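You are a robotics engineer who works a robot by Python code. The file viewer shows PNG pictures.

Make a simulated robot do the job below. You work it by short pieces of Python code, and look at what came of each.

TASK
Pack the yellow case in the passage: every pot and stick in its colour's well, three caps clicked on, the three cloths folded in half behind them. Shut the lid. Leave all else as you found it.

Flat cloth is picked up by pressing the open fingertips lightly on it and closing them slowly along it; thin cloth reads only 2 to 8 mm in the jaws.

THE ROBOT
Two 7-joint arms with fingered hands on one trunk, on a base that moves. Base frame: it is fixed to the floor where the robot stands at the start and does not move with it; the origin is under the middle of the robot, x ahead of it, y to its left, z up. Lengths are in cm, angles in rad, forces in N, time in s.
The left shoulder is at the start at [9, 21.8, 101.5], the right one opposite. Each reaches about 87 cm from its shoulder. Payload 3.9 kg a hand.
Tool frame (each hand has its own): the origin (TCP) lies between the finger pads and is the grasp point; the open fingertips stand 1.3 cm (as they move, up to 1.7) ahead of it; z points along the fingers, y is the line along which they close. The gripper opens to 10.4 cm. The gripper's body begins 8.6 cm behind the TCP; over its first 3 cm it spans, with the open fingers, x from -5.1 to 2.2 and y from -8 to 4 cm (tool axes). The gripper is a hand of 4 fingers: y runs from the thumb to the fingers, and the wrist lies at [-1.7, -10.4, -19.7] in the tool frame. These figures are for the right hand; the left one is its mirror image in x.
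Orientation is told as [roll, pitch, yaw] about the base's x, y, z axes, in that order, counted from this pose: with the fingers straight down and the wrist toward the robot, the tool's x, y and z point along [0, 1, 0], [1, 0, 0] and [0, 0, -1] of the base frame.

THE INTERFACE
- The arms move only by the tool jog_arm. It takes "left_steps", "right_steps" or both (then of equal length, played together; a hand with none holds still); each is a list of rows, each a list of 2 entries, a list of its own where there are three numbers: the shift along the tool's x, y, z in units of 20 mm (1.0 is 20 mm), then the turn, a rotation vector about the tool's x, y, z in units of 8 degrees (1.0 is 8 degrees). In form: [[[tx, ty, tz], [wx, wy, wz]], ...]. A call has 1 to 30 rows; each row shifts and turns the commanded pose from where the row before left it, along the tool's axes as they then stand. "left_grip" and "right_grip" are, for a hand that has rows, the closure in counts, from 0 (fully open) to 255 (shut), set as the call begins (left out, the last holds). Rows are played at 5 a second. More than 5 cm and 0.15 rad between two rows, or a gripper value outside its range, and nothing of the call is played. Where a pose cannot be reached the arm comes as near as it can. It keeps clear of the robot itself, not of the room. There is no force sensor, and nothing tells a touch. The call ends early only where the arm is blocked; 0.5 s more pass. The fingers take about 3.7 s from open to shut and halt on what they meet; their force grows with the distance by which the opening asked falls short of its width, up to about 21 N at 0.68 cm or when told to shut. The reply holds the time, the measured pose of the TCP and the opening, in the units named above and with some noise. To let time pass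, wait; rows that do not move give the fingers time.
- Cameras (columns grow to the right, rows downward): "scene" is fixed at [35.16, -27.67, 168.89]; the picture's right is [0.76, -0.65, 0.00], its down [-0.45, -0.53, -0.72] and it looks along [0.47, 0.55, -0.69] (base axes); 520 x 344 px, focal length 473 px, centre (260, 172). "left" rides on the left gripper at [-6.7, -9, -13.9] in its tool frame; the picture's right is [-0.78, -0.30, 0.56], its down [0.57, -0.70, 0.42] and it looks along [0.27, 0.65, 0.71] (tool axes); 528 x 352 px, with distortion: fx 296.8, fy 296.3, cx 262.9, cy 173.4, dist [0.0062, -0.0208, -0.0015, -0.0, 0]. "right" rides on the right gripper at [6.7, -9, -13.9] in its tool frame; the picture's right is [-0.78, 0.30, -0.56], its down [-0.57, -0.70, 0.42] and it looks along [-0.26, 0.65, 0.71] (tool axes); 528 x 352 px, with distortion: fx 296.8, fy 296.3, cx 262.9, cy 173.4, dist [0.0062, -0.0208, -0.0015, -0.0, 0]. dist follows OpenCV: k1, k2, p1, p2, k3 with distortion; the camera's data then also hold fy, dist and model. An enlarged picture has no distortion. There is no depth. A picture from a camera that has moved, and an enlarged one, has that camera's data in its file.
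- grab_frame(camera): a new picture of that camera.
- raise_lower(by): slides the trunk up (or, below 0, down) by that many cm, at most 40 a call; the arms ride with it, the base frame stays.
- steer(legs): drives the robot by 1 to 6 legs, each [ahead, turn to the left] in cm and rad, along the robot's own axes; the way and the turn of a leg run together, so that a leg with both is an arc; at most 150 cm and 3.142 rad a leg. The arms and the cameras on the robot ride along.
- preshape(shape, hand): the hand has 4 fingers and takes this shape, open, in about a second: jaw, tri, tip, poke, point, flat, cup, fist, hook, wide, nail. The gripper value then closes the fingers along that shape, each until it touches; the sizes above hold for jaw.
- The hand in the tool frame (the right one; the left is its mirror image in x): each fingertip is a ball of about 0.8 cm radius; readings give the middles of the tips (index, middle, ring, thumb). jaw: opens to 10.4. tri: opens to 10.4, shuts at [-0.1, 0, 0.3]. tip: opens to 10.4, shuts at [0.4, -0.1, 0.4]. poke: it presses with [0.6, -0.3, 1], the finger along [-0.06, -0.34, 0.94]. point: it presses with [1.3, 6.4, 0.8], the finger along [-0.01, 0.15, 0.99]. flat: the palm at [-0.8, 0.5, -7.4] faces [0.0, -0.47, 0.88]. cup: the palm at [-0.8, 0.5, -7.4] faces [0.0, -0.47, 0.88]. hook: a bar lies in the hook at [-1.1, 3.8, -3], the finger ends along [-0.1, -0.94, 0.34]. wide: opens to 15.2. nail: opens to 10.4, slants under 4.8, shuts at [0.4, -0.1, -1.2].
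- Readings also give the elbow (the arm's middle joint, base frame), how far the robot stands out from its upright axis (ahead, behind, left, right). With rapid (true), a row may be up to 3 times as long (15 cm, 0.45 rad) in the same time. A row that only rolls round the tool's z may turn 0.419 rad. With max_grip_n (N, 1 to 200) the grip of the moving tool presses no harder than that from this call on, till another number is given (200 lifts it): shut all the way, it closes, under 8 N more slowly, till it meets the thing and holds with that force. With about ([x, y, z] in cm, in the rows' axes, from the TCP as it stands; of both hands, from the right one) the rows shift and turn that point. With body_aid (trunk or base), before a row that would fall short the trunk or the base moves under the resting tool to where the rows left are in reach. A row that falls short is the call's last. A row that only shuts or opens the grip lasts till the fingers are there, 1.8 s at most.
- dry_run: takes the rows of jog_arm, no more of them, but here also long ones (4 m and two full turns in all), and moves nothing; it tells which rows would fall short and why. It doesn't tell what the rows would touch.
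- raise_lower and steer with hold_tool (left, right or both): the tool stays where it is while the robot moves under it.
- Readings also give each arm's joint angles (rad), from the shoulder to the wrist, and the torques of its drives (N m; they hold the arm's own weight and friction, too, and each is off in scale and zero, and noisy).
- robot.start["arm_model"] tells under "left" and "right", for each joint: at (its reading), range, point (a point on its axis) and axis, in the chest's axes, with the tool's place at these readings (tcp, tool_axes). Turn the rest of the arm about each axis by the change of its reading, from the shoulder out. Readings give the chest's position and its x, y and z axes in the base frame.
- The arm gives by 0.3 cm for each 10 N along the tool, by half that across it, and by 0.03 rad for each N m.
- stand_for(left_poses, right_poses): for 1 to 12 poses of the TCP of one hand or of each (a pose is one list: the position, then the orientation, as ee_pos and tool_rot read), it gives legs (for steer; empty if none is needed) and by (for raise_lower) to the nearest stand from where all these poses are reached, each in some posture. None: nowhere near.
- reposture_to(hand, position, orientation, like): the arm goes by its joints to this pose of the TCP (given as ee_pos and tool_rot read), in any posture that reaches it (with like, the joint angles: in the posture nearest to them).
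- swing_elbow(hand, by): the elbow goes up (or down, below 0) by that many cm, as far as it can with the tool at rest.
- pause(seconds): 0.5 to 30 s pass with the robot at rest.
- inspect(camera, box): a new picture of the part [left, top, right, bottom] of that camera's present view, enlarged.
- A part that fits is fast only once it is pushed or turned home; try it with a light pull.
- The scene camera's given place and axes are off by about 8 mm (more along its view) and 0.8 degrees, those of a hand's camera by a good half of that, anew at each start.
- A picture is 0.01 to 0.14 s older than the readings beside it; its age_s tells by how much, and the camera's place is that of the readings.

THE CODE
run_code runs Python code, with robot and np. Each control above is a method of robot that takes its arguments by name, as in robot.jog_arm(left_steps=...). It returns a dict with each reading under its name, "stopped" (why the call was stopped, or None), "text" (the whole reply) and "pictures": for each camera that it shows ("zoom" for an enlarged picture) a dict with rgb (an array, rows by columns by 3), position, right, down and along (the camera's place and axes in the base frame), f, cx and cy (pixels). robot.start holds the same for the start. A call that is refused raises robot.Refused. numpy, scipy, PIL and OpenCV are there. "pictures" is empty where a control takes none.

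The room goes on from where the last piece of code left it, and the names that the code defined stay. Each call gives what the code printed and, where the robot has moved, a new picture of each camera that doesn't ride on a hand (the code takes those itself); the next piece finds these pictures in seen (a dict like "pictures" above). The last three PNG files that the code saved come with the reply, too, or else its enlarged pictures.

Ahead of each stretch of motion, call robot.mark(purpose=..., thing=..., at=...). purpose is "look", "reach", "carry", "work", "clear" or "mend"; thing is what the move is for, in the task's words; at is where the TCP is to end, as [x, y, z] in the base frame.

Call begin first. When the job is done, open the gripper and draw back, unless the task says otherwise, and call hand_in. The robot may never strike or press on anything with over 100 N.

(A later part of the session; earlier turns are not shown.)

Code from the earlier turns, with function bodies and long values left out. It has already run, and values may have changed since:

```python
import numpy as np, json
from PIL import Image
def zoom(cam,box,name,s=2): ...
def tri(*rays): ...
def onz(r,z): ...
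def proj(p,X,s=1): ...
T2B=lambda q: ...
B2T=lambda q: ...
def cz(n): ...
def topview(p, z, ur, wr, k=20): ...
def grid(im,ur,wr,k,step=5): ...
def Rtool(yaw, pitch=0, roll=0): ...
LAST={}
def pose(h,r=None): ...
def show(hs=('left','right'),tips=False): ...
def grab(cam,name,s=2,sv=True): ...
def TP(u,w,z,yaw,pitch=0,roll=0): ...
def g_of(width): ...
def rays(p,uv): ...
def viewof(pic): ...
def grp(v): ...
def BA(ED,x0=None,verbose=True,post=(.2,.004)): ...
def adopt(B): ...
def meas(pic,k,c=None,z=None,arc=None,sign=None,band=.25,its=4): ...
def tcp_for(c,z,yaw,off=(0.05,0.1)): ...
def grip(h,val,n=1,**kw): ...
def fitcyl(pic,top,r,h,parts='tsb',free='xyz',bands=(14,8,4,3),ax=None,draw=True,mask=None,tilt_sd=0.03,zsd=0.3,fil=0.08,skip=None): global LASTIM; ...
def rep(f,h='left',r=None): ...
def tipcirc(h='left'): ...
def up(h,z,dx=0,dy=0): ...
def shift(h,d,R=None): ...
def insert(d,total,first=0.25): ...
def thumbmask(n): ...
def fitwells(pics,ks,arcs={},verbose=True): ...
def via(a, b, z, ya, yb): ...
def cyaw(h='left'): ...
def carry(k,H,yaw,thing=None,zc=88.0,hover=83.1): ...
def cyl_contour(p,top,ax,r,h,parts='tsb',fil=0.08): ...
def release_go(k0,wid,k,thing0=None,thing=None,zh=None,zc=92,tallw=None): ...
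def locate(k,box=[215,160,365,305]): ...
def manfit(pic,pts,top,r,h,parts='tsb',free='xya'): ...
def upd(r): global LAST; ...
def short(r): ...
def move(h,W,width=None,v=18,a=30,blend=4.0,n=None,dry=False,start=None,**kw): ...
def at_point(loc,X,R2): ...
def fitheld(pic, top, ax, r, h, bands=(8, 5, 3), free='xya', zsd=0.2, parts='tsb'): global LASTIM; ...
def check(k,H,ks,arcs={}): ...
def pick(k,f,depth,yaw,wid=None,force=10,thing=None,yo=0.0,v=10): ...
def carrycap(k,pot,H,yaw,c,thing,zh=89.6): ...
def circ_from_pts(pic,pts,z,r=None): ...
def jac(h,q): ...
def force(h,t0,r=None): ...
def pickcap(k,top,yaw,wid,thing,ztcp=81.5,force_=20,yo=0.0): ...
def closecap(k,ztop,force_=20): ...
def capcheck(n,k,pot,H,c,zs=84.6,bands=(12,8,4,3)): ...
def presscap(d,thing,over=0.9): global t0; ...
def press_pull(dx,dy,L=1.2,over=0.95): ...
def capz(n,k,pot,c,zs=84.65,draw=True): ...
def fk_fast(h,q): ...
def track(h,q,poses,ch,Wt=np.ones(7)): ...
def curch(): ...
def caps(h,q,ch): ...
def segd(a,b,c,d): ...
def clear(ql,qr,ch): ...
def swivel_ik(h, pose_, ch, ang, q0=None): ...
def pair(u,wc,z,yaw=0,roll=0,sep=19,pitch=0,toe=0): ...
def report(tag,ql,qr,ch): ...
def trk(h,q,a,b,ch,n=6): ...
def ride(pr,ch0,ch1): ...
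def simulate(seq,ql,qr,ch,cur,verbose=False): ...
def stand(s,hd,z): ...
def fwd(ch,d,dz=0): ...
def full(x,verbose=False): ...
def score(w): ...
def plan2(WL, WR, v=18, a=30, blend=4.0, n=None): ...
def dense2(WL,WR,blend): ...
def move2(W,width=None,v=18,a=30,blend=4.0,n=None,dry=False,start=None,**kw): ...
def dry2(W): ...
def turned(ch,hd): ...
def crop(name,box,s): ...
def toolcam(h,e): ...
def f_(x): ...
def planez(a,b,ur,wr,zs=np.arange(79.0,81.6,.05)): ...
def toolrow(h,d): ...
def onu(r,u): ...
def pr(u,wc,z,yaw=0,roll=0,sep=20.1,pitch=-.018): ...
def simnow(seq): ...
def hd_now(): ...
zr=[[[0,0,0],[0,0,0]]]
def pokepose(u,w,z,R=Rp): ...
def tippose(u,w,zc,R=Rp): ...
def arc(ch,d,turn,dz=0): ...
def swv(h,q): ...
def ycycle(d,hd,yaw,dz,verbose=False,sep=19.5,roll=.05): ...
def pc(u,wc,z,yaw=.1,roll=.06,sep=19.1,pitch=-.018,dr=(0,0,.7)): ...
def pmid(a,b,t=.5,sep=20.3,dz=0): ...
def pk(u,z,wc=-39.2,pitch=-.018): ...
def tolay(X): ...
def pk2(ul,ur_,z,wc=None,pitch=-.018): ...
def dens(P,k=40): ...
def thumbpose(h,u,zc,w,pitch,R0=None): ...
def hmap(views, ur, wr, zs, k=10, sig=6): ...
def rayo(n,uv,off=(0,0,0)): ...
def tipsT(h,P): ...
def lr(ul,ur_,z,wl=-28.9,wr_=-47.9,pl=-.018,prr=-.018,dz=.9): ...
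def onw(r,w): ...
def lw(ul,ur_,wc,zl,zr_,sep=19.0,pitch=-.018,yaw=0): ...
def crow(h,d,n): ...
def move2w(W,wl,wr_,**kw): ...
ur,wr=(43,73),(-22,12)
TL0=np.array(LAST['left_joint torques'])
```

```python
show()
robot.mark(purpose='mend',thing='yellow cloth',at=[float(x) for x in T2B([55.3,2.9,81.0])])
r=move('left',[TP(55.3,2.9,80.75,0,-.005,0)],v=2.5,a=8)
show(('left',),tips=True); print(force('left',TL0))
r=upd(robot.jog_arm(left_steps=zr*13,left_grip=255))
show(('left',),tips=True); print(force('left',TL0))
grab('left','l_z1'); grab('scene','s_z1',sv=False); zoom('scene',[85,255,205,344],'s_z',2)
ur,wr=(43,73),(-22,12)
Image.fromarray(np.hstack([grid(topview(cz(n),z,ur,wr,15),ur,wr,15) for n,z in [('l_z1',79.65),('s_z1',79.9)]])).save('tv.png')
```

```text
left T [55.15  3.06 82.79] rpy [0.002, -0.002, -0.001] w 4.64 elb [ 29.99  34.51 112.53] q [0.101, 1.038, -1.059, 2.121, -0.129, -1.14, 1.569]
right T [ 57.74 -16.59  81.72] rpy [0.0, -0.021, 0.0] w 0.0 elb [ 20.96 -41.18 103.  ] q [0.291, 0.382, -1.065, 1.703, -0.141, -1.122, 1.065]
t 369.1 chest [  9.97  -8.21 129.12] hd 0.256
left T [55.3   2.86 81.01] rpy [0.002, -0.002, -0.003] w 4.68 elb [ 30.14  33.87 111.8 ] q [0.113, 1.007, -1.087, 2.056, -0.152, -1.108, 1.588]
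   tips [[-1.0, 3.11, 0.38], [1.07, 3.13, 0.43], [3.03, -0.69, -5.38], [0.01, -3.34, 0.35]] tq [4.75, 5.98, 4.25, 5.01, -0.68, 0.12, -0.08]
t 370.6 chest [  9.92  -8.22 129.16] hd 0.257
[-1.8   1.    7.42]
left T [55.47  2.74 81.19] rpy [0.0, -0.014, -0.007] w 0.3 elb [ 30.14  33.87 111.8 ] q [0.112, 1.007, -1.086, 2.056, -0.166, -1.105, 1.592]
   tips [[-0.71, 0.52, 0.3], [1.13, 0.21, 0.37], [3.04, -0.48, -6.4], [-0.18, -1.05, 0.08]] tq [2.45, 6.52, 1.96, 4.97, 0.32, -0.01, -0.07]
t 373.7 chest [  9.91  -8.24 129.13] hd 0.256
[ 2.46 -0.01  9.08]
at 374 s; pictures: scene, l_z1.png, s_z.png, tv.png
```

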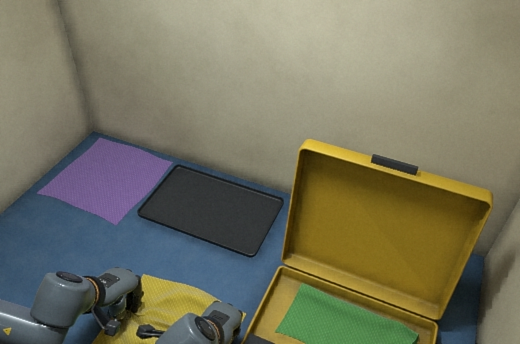

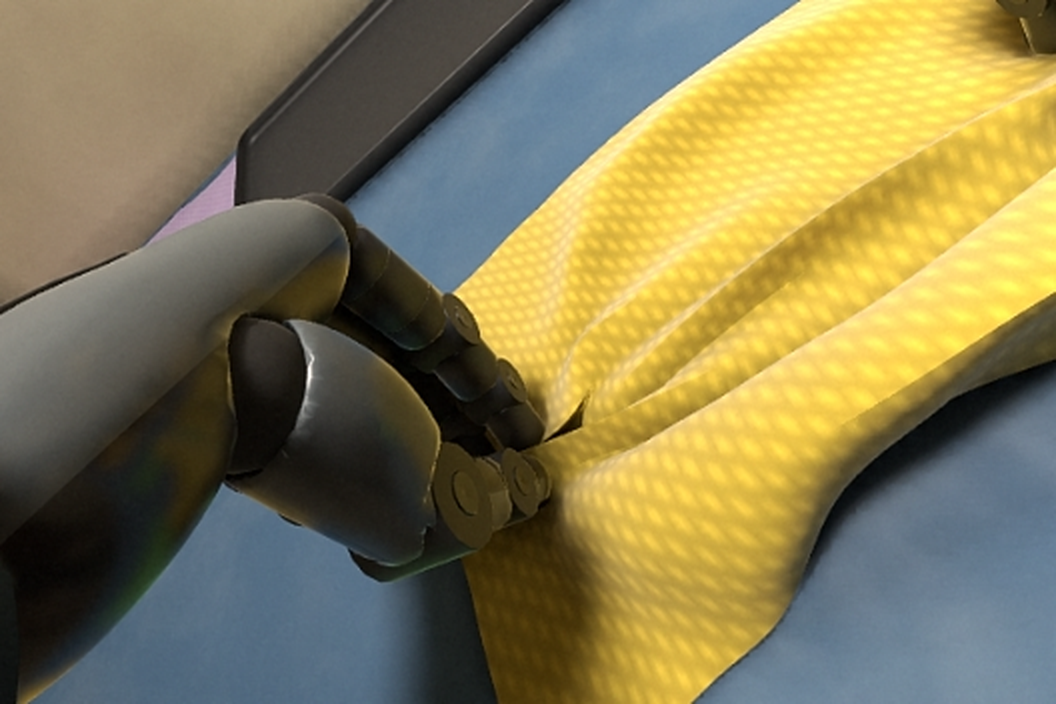

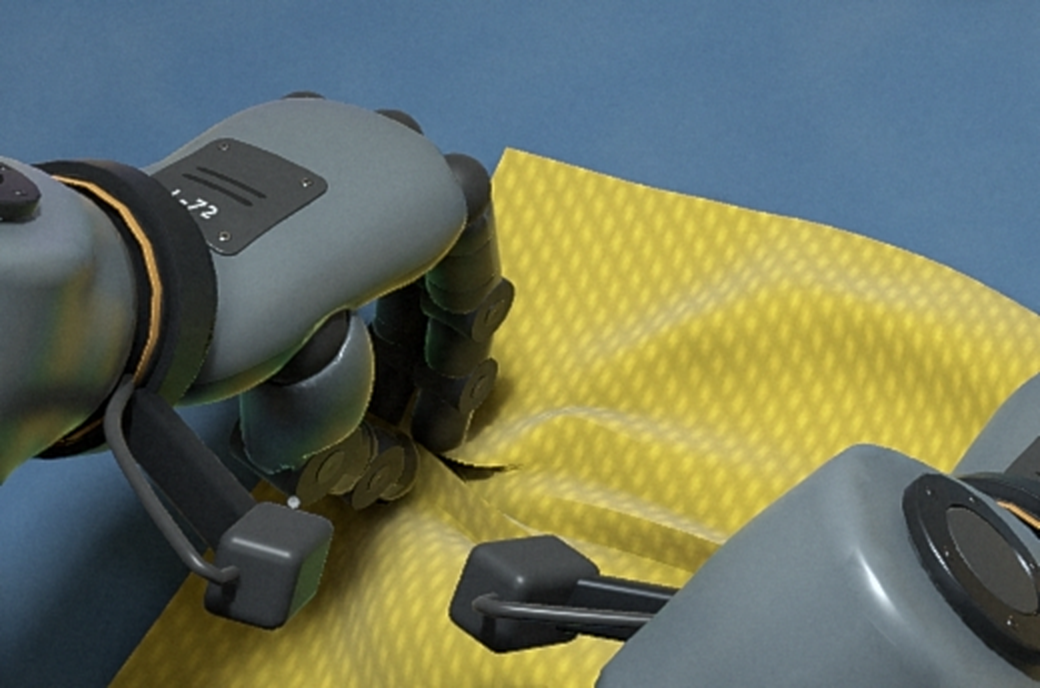

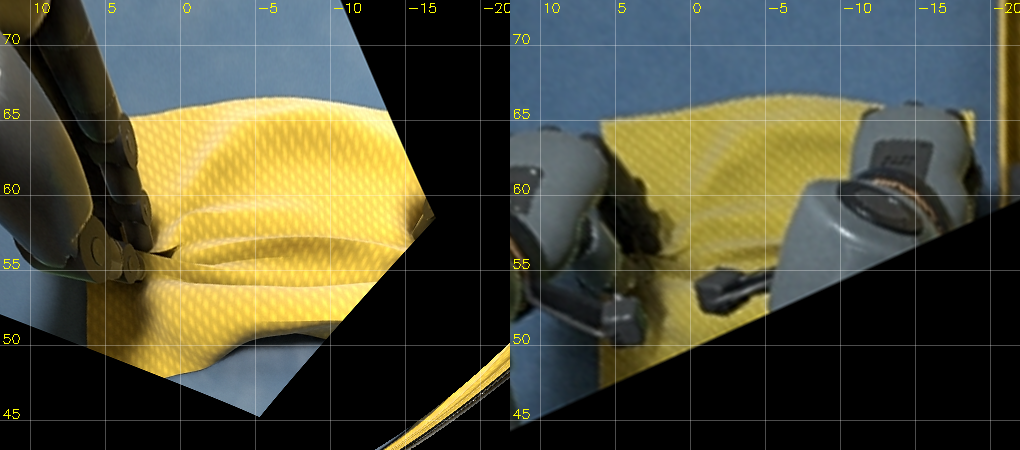

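```python
robot.mark(purpose='carry',thing='yellow cloth',at=[float(x) for x in T2B([74,-38.6,83.3])])
SEP=19.5
Wr=[(shift('left',[0.3,0,3]),shift('right',[0,0,3])),lw(60,61,-9,95.5,96.3,sep=SEP)]
print({k:round(float(v),2) for k,v in simulate([('a',Wr[0]),('b',Wr[1])],np.array(LAST['left_joint angles']),np.array(LAST['right_joint angles']),curch(),(pose('left'),pose('right')))[0].items()})
d=move2(Wr,v=7,a=8,blend=2,dry=True); print(d['text'][:25])
if d['text'].startswith('every'):
    r=move2(Wr,v=7,a=8,blend=2); show(tips=True)
    grab('left','l_z2'); grab('right','r_z2'); zoom('scene',[90,225,270,344],'s_z',2)
```

```text
{'wallL': 5.63, 'wallR': 13.55, 'arms': 1.83, 'low': 95.22, 'bodyL': 11.42, 'bodyR': 6.74, 'jl': 0.18, 'jr': 0.54, 'err': -0.0}
every row is in reach
lef
left T [59.96  0.94 94.96] rpy [-0.002, -0.007, 0.005] w 0.0 elb [ 34.64  34.23 115.31] q [0.293, 1.094, -0.897, 2.325, 0.206, -1.379, 1.436]
   tips [[-0.75, 0.39, 0.31], [1.11, -0.04, 0.39], [3.04, -0.48, -6.4], [-0.13, -1.16, 0.21]] tq [7.86, 7.4, 7.45, 6.28, -1.5, 0.05, -0.02]
right T [ 61.07 -18.78  96.04] rpy [-0.005, -0.014, -0.003] w 0.0 elb [ 25.59 -42.44 105.2 ] q [0.442, 0.405, -0.883, 1.967, 0.096, -1.454, 0.897]
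   tips [[0.81, -0.03, 0.29], [-1.14, -0.22, 0.28], [-2.97, -0.51, -6.51], [-0.05, -1.61, 0.23]] tq [13.71, -2.05, 3.3, 9.92, -1.74, 0.34, 0.0]
t 377.4 chest [ 10.06  -8.23 129.07] hd 0.257
at 379 s; pictures: scene, l_z2.png, r_z2.png, s_z.png
```

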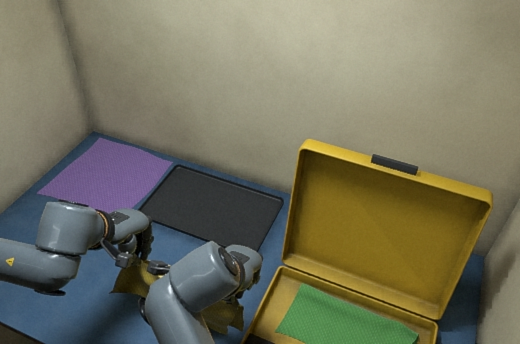

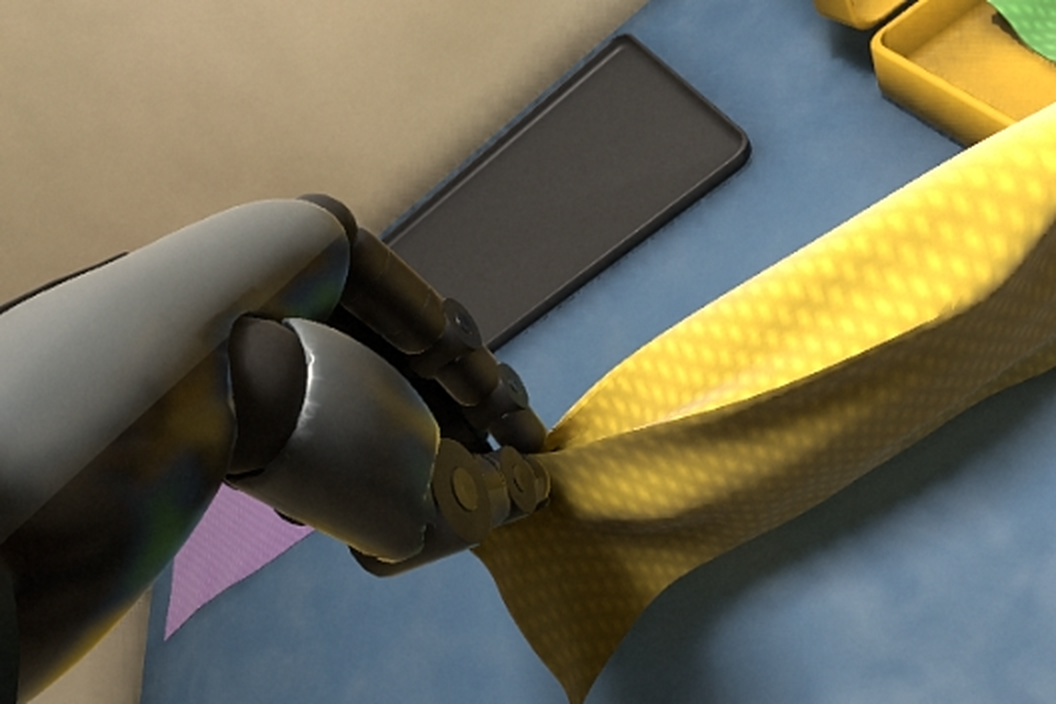

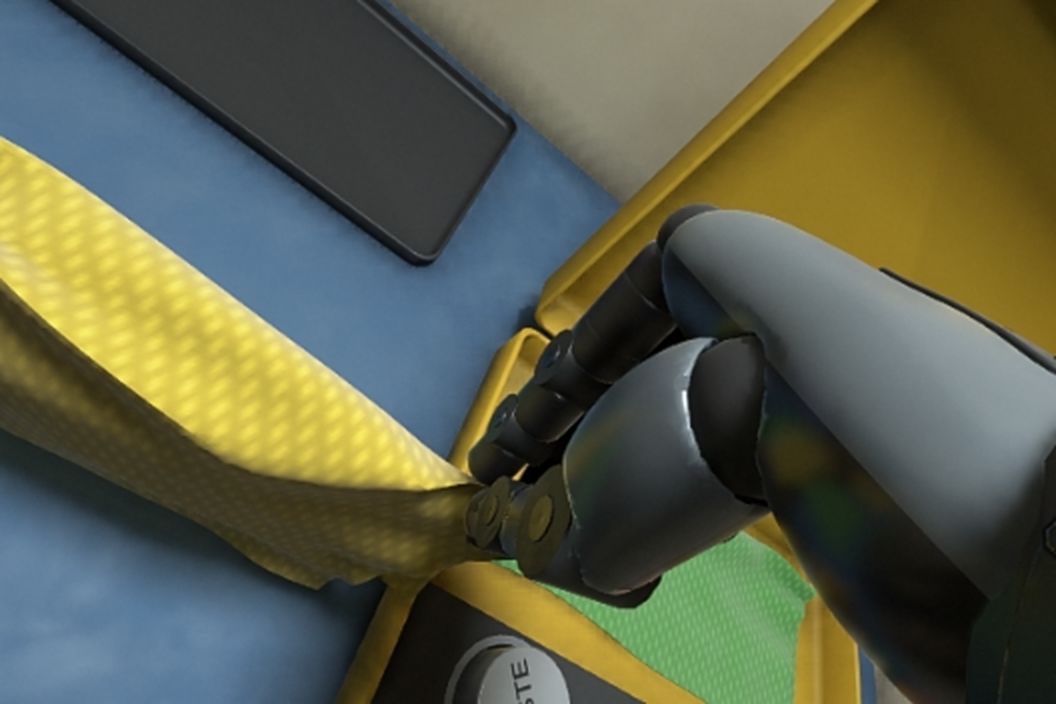

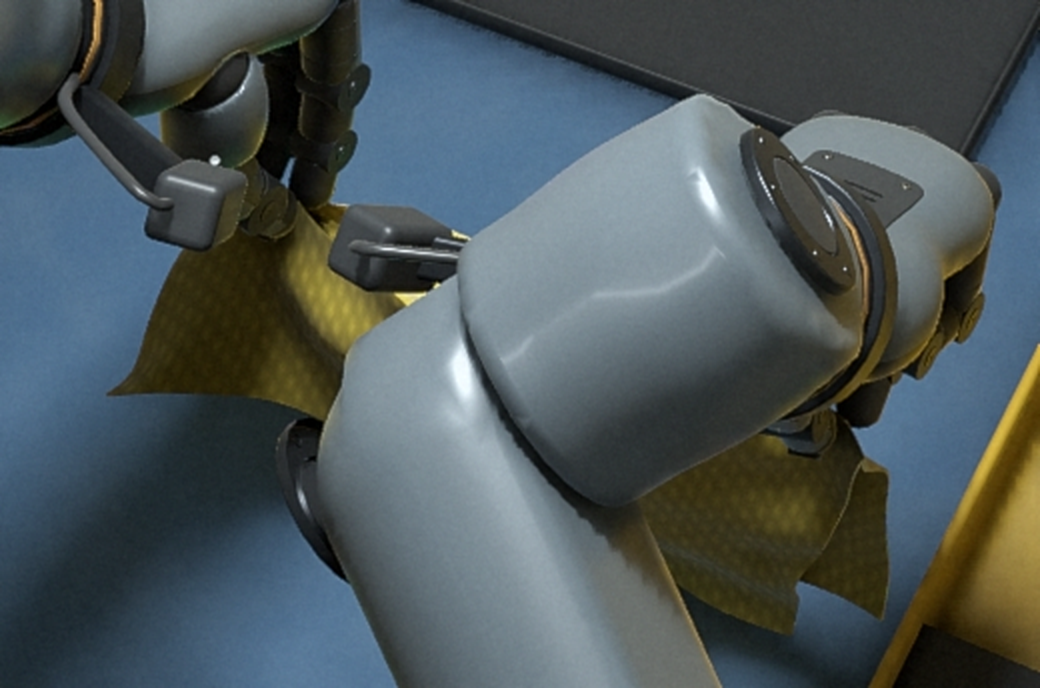

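```python
off=(.6,0,.8)
for nm,a,b,o in [('near left',(107,393),('l_z2',(578,712)),(0,0,0)),('near right',(793,633),('r_z2',(318,589)),off),('far right?',(884,618),('r_z2',(355,584)),off),('far right2?',(884,618),('r_z2',(420,590)),off)]:
    X,e=tri(rayo('s_z',a),rayo(b[0],b[1],o)); print(nm,B2T(X),e)
for z in (82,83,84,85): print(z,B2T(onz(rayo('s_z',(884,618)),z)),proj(cz('r_z2'),onz(rayo('s_z',(884,618)),z)+T2B(off),2))
zoom('right',[100,220,260,320],'r_z',2)
```

```text
near left [54.24  5.13 88.05] [0.16, 0.16]
near right [ 58.47 -18.05  82.37] [0.18, 0.18]
far right? [ 60.41 -20.09  80.68] [0.76, 0.76]
far right2? [ 59.35 -21.26  84.92] [0.13, 0.13]
82 [ 60.58 -20.58  82.  ] [[389.28 569.14]]
83 [ 60.11 -20.81  83.  ] [[397.87 577.59]]
84 [ 59.64 -21.03  84.  ] [[407.1  586.66]]
85 [ 59.17 -21.26  85.  ] [[417.03 596.41]]
at 379 s; pictures: r_z.png
```

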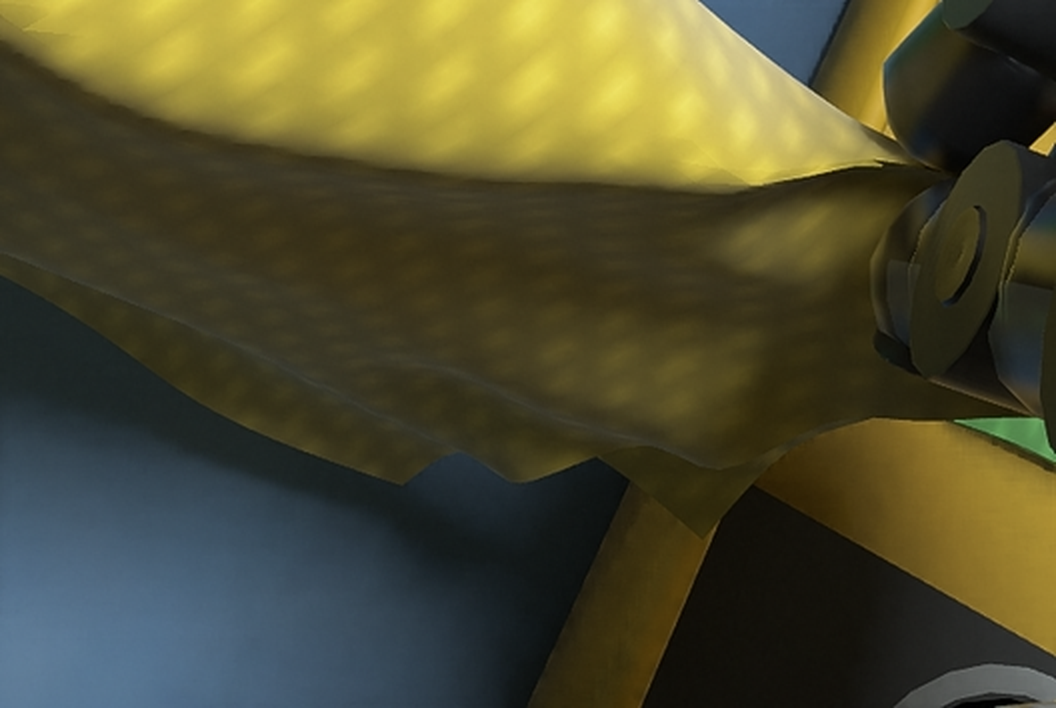

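```python
WC=-39.6
def lk(u,z,wc=None,du=1.1,dz=1.0): return lw(u,u+du,WC if wc is None else wc,z,z+dz,sep=SEP)
Wr=[lk(64.5,98.8,-12),lk(65.5,98.8,-36),lk(64.3,96.5),lk(63.8,94.6),lk(62.4,92.6)]
print({k:round(float(v),2) for k,v in simulate([(str(i),w) for i,w in enumerate(Wr)]+[('e',lk(73.6,83.3))],np.array(LAST['left_joint angles']),np.array(LAST['right_joint angles']),curch(),(pose('left'),pose('right')))[0].items()})
d=move2(Wr[:3],v=11,a=10,blend=3,dry=True); print(d['text'][:25])
if d['text'].startswith('every'):
    r=move2(Wr[:3],v=11,a=10,blend=3); show()
    grab('left','l_z3'); grab('right','r_z3'); zoom('scene',[240,260,400,344],'s_z',2)
```

```text
{'wallL': 9.3, 'wallR': 3.17, 'arms': 1.88, 'low': 94.28, 'bodyL': 2.65, 'bodyR': 6.85, 'jl': 0.15, 'jr': 0.55, 'err': -0.0}
every row is in reach
lef
left T [ 64.47 -29.88  96.5 ] rpy [0.0, -0.028, -0.001] w 0.0 elb [ 45.85   5.74 113.1 ] q [0.944, 0.183, -1.187, 1.475, 0.26, -1.58, 1.548]
right T [ 65.49 -49.4   97.39] rpy [-0.003, -0.019, 0.004] w 0.0 elb [ 20.18 -53.04 110.9 ] q [0.337, 0.813, -0.347, 1.785, 0.691, -1.129, 0.325]
t 383.5 chest [ 10.07  -8.26 129.11] hd 0.257
at 384 s; pictures: scene, l_z3.png, r_z3.png, s_z.png
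```

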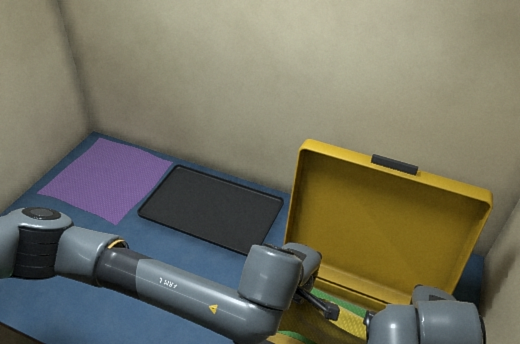

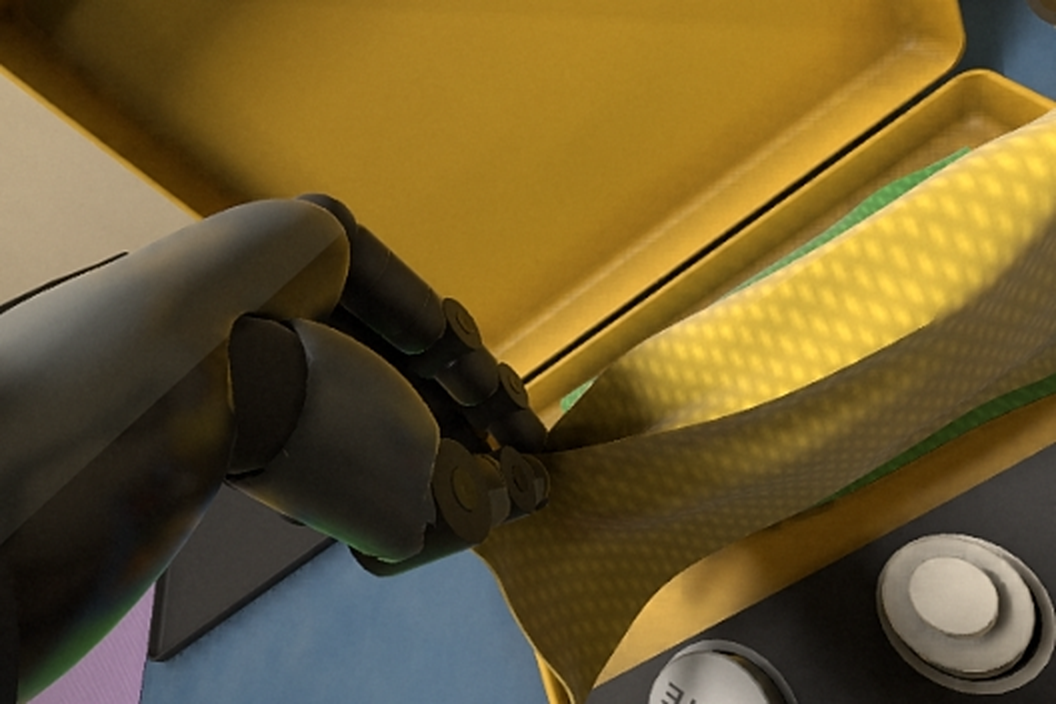

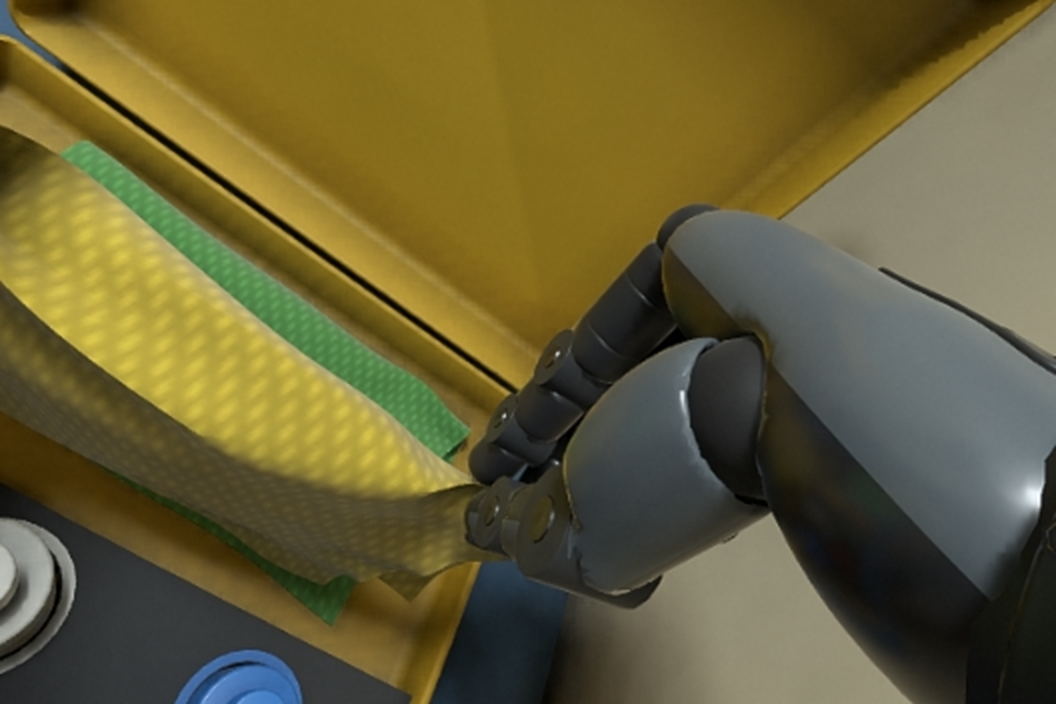

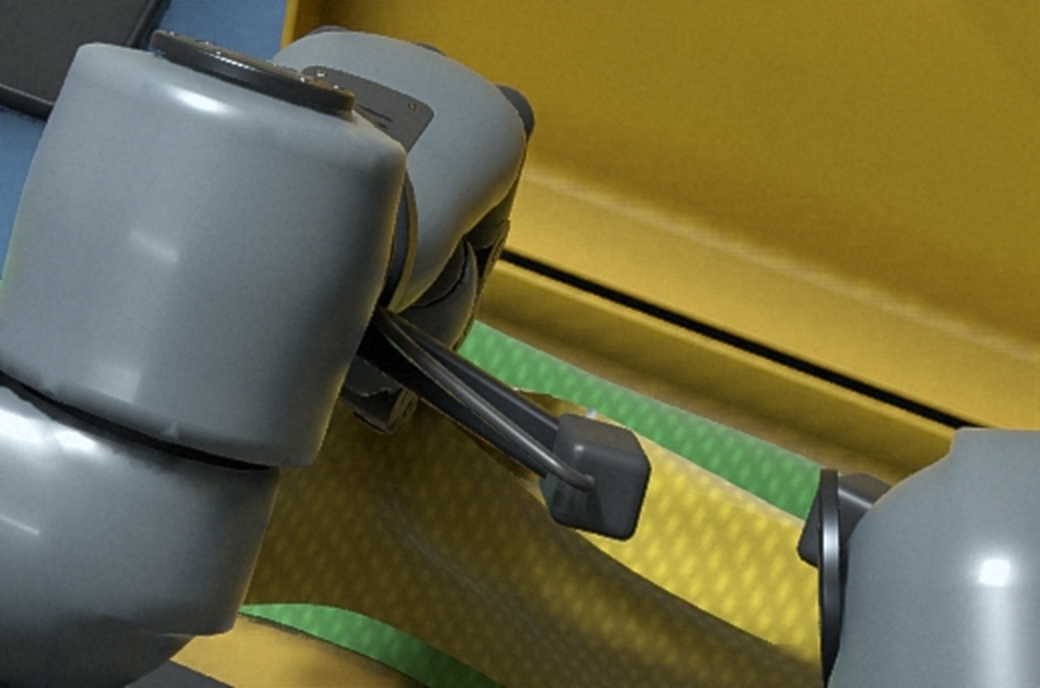

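```python
Wr=[lk(63.3,94.5),lk(62.5,92.6),lk(63.4,90.9),lk(67.0,88.0)]
print({k:round(float(v),2) for k,v in simulate([(str(i),w) for i,w in enumerate(Wr)]+[('e',lk(73.6,83.3))],np.array(LAST['left_joint angles']),np.array(LAST['right_joint angles']),curch(),(pose('left'),pose('right')))[0].items()})
r=move2(Wr,v=4.5,a=8,blend=1.0); show()
grab('left','l_z4'); grab('right','r_z4')
ur,wr=(56,80),(-58,-19)
Image.fromarray(np.hstack([grid(topview(cz(n),z,ur,wr,16),ur,wr,16) for n,z in [('l_z4',80.6),('r_z4',81.6)]])).save('tv.png')
```

```text
{'wallL': 30.03, 'wallR': 3.33, 'arms': 1.88, 'low': 94.28, 'bodyL': 2.66, 'bodyR': 7.84, 'jl': 0.15, 'jr': 0.55, 'err': -0.0}
left T [ 66.91 -29.86  87.99] rpy [0.004, -0.016, -0.002] w 0.0 elb [ 44.52   4.42 111.91] q [0.915, 0.119, -1.274, 1.199, 0.237, -1.342, 1.58]
right T [ 68.1  -49.26  89.02] rpy [0.004, -0.016, -0.005] w 0.0 elb [ 22.28 -50.3  108.9 ] q [0.379, 0.689, -0.449, 1.522, 0.618, -0.946, 0.274]
t 387.4 chest [ 10.07  -8.26 129.12] hd 0.256
at 387 s; pictures: scene, l_z4.png, r_z4.png, tv.png
```

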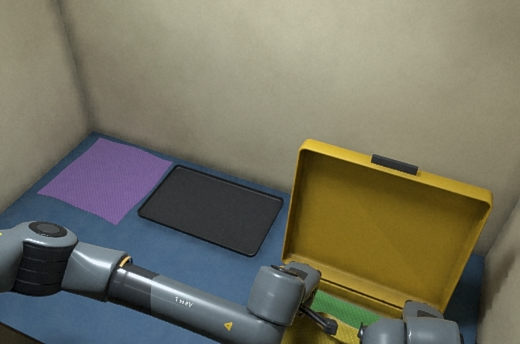

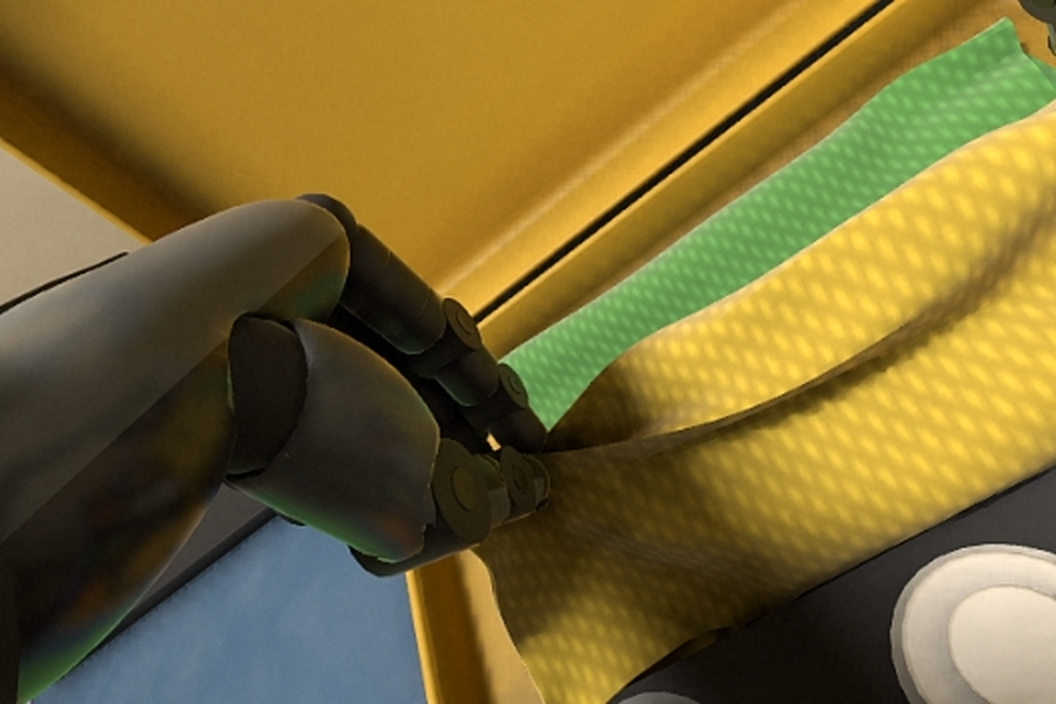

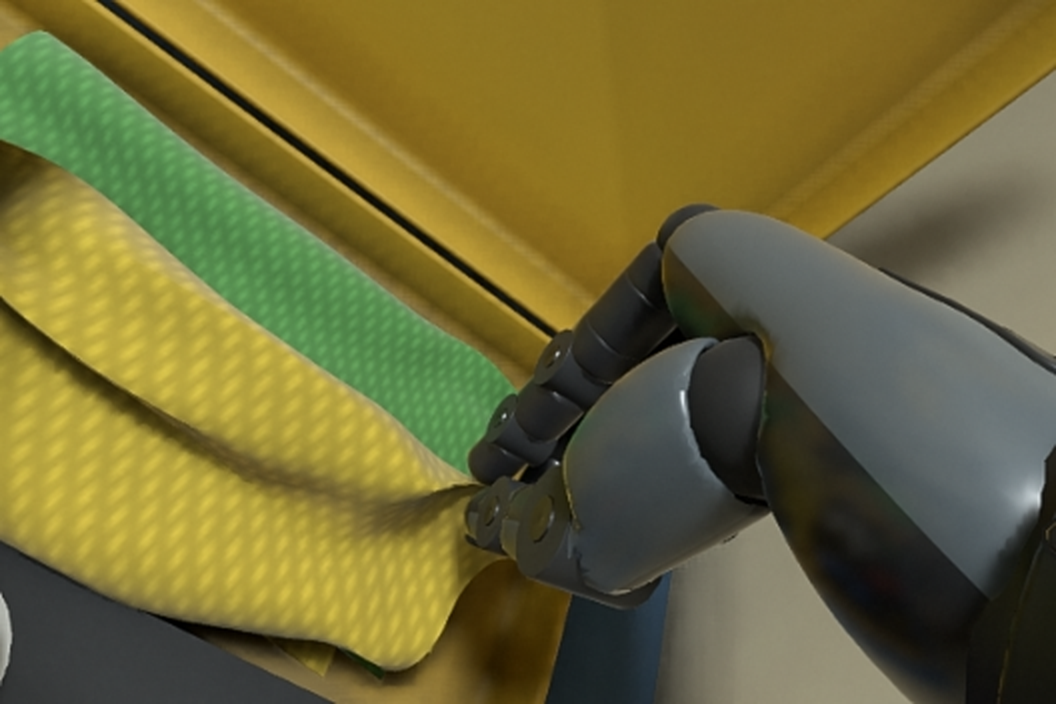

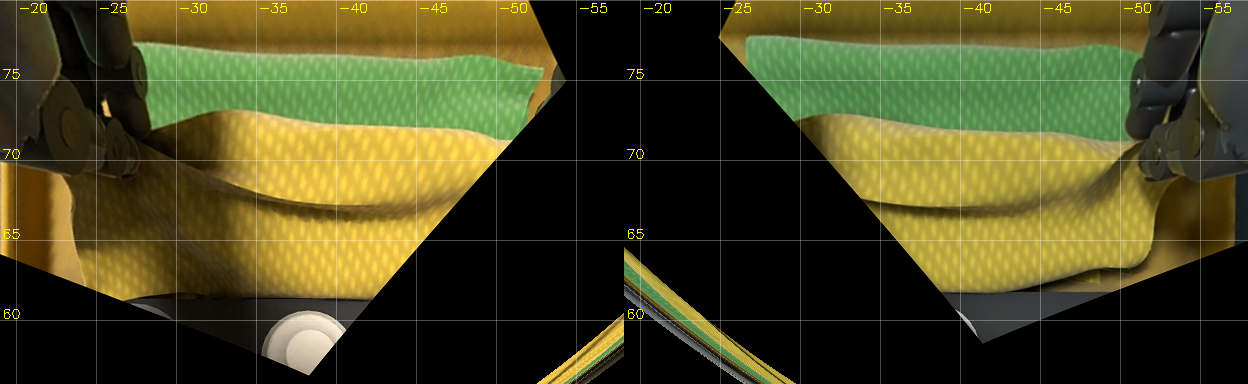

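```python
TL0,TR0=np.array(LAST['left_joint torques']),np.array(LAST['right_joint torques'])
r=move2([lk(71.5,85.6),lk(74.3,83.7)],v=5,a=8,blend=2); show()
grab('left','l_z5'); grab('right','r_z5'); zoom('scene',[250,270,400,344],'s_z',2)
```

```text
left T [ 74.27 -29.83  83.66] rpy [-0.005, -0.017, 0.009] w 0.0 elb [ 43.83  -1.51 114.72] q [1.063, -0.056, -1.414, 0.642, 0.447, -0.984, 1.55]
right T [ 75.42 -49.38  84.74] rpy [-0.004, -0.017, 0.004] w 0.0 elb [ 30.54 -45.99 110.68] q [0.649, 0.517, -0.546, 1.011, 0.682, -0.77, 0.127]
t 390.3 chest [ 10.07  -8.26 129.16] hd 0.256
at 390 s; pictures: scene, l_z5.png, r_z5.png, s_z.png
```

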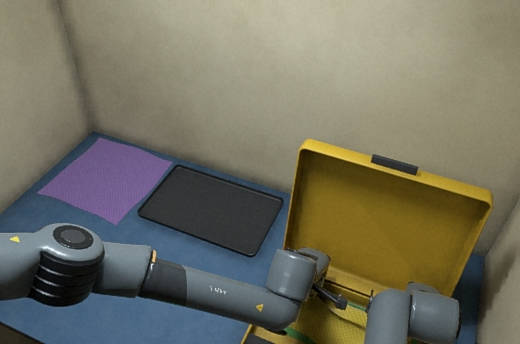

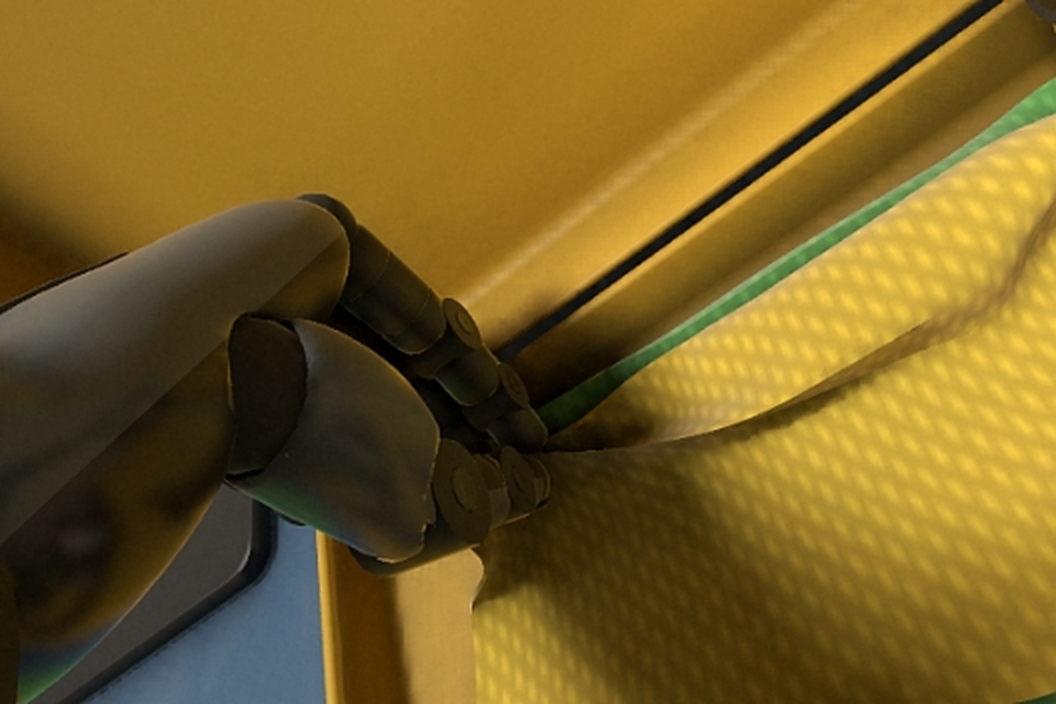

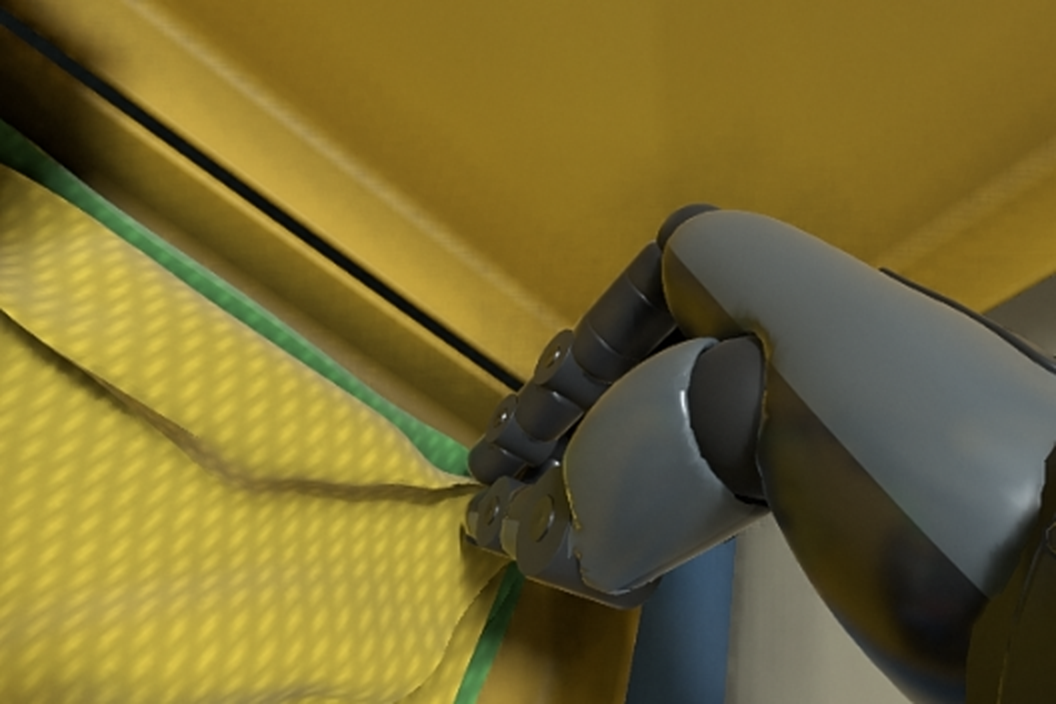

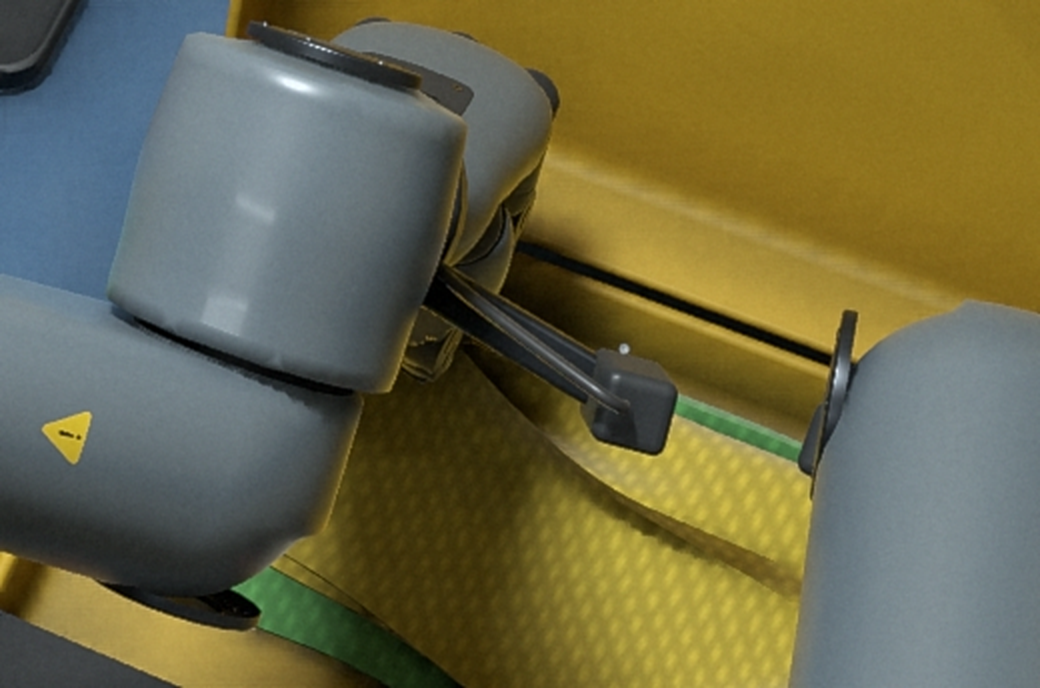

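```python
robot.mark(purpose='clear',thing='yellow cloth',at=[float(x) for x in T2B([65,-38.6,94])])
r=upd(robot.jog_arm(left_steps=crow('left',[-.3,0,.3],4),right_steps=crow('right',[-.3,0,.3],4),left_grip=g_of(2.0),right_grip=g_of(2.0)))
print(LAST['left_width'],LAST['right_width'])
r=move2([lk(73.6,87.5),lw(65.5,65.8,-38.5,94,94.8,sep=20)],v=12,a=20,blend=3); show()
grab('left','l_z6'); grab('right','r_z6')
Image.fromarray(np.vstack([grid(topview(cz(n),z,ur,wr,20),ur,wr,20) for n,z in [('l_z6',81.1),('r_z6',82.1)]])).save('tv.png')
```

```text
1.92 2.06
left T [ 65.53 -28.48  94.03] rpy [0.003, -0.012, 0.0] w 1.92 elb [ 48.19   7.38 116.19] q [1.061, 0.29, -1.358, 1.484, 0.429, -1.473, 1.681]
right T [ 65.79 -48.53  94.83] rpy [0.007, -0.023, -0.003] w 2.04 elb [ 20.08 -52.33 110.11] q [0.325, 0.782, -0.386, 1.749, 0.649, -1.075, 0.342]
t 393.8 chest [ 10.1   -8.27 129.09] hd 0.257
at 394 s; pictures: scene, l_z6.png, r_z6.png, tv.png
```

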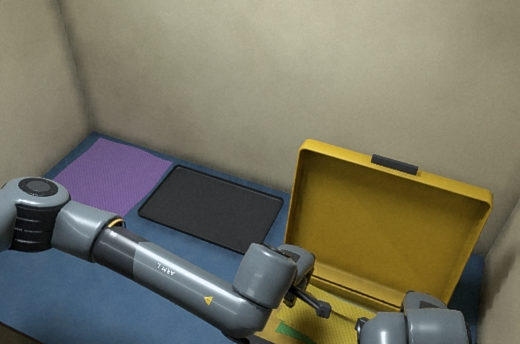

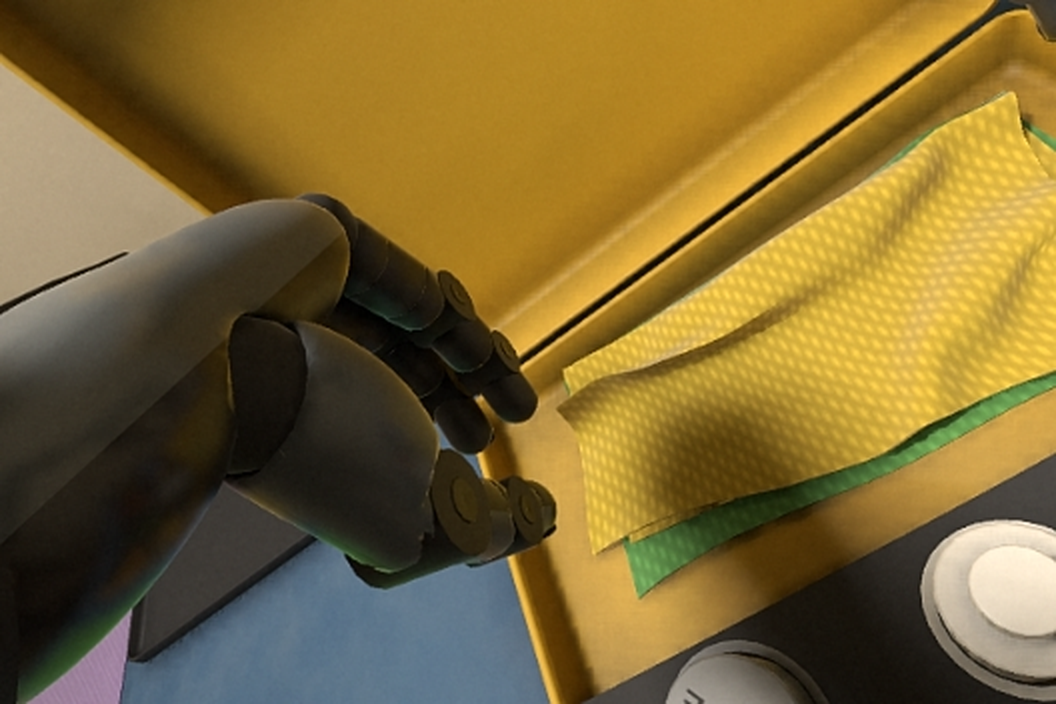

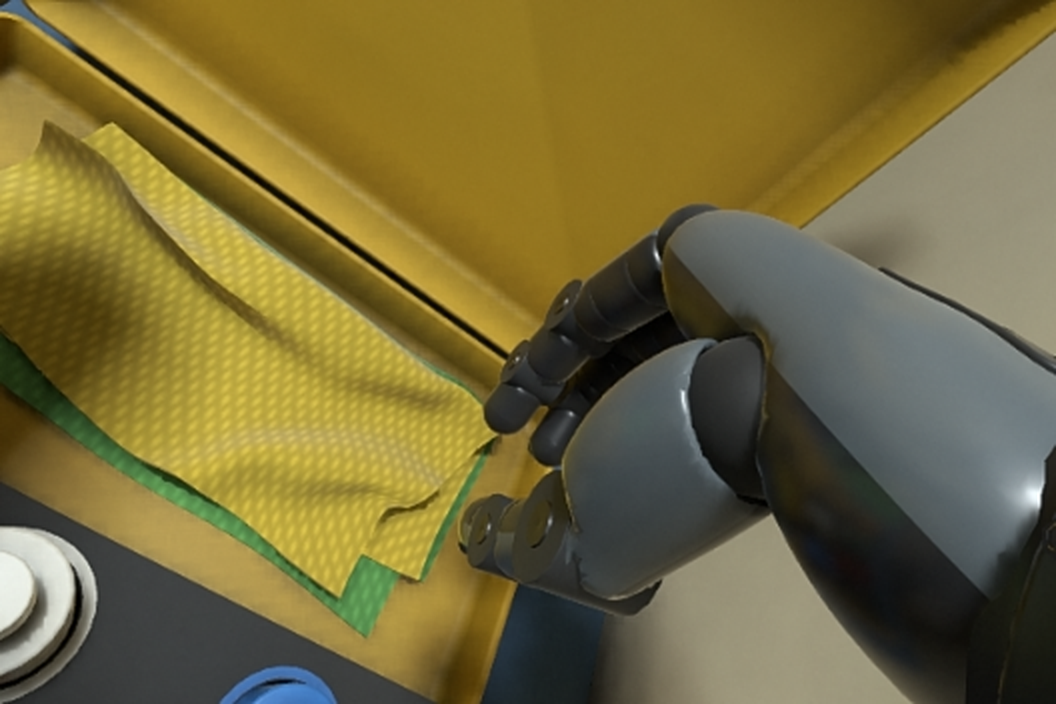

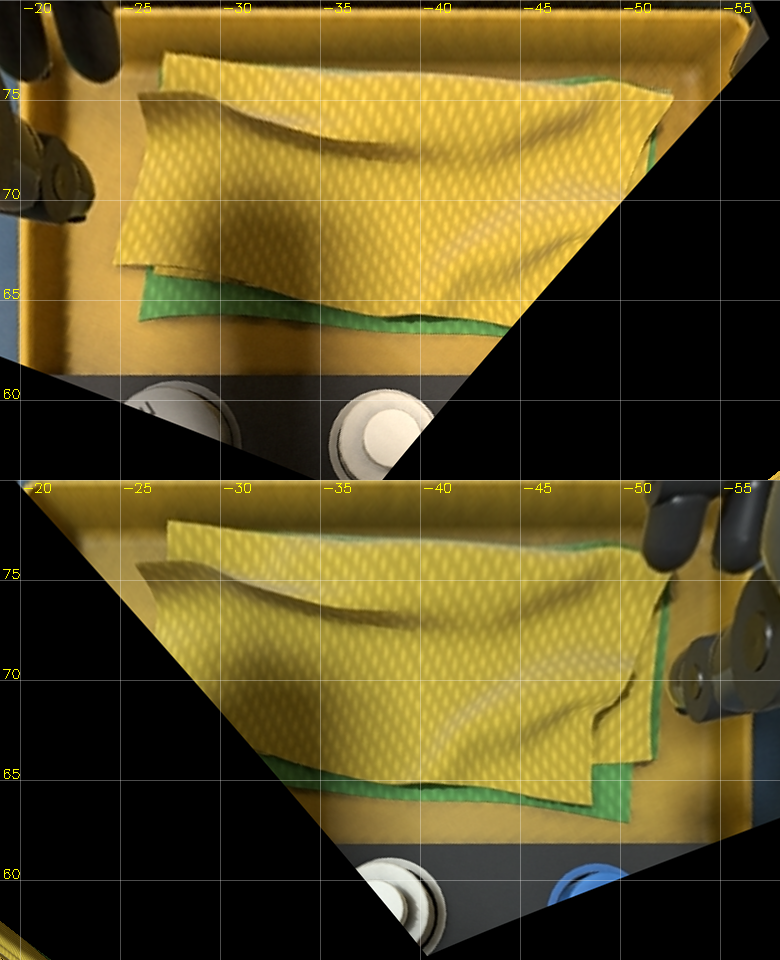

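```python
robot.mark(purpose='mend',thing='yellow cloth',at=[float(x) for x in T2B([67.3,-49.6,83])])
def thp(h,u,w,zc,pitch):
    R=Rtool(0,pitch,0.0); t=np.array(LAST[h+'_fingertips'][3]); return (T2B([u,w,zc])-R@t,R)
Pa=thp('right',65.0,-47.3,83.7,-.15); print(B2T(Pa[0]))
r=move('right',[Pa],v=12,a=20)
grab('right','r_z7'); TR0=np.array(LAST['right_joint torques'])
urr,wrr=(60,74),(-54,-40); zs=np.arange(81,84.6,.1)
H,C=hmap([('r_z6',(0,0,0)),('r_z7',(0,0,0))],urr,wrr,zs,sig=5)
print('     ',' '.join(f'{w:5d}' for w in range(-41,-53,-1)))
for u in range(72,62,-1):
    print(u,'  ',' '.join((f'{H[int((urr[1]-u)*10),int((wrr[1]-w)*10)]:5.1f}' if C[int((urr[1]-u)*10),int((wrr[1]-w)*10)]>.55 else '    .') for w in range(-41,-53,-1)))
X,e=tri(rayo('r_z6',(339,597)),rayo('r_z7',(339,597))); show(('right',))
```

```text
[ 66.91 -47.24  84.26]
        -41   -42   -43   -44   -45   -46   -47   -48   -49   -50   -51   -52
72     81.2  81.3  81.4  81.4  81.4     .     .     .     .     .     .     .
71     81.1  81.2  81.2  81.3  81.4     .     .     .     .     .     .     .
70     81.1  81.2  81.3  83.0     .     .     .     .     .     .     .     .
69     81.2  83.3  83.1     .     .     .     .     .     .     .     .     .
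68     81.4     .  82.3  82.5  82.5  81.8     .  82.3     .     .     .     .
67     81.7  82.1  82.2  82.2  81.8  81.5     .     .     .     .  81.6  81.7
66     81.5  81.2  81.1  81.2  81.3  81.3     .     .     .     .  81.8     .
65     81.4  81.1  81.1  81.0  81.1  81.2  81.1     .     .     .     .     .
64     81.2  81.1     .     .  81.2  81.2  81.2  81.2  81.3     .     .     .
63     81.8  81.9  81.9     .  81.9  81.7  81.4     .     .     .     .     .
right T [ 66.88 -47.21  84.26] rpy [-0.002, -0.147, 0.002] w 2.04 elb [ 18.98 -48.43 106.3 ] q [0.241, 0.623, -0.468, 1.524, 0.431, -0.712, 0.33]
t 395.7 chest [ 10.1   -8.27 129.09] hd 0.256
at 396 s; pictures: scene, r_z7.png
```

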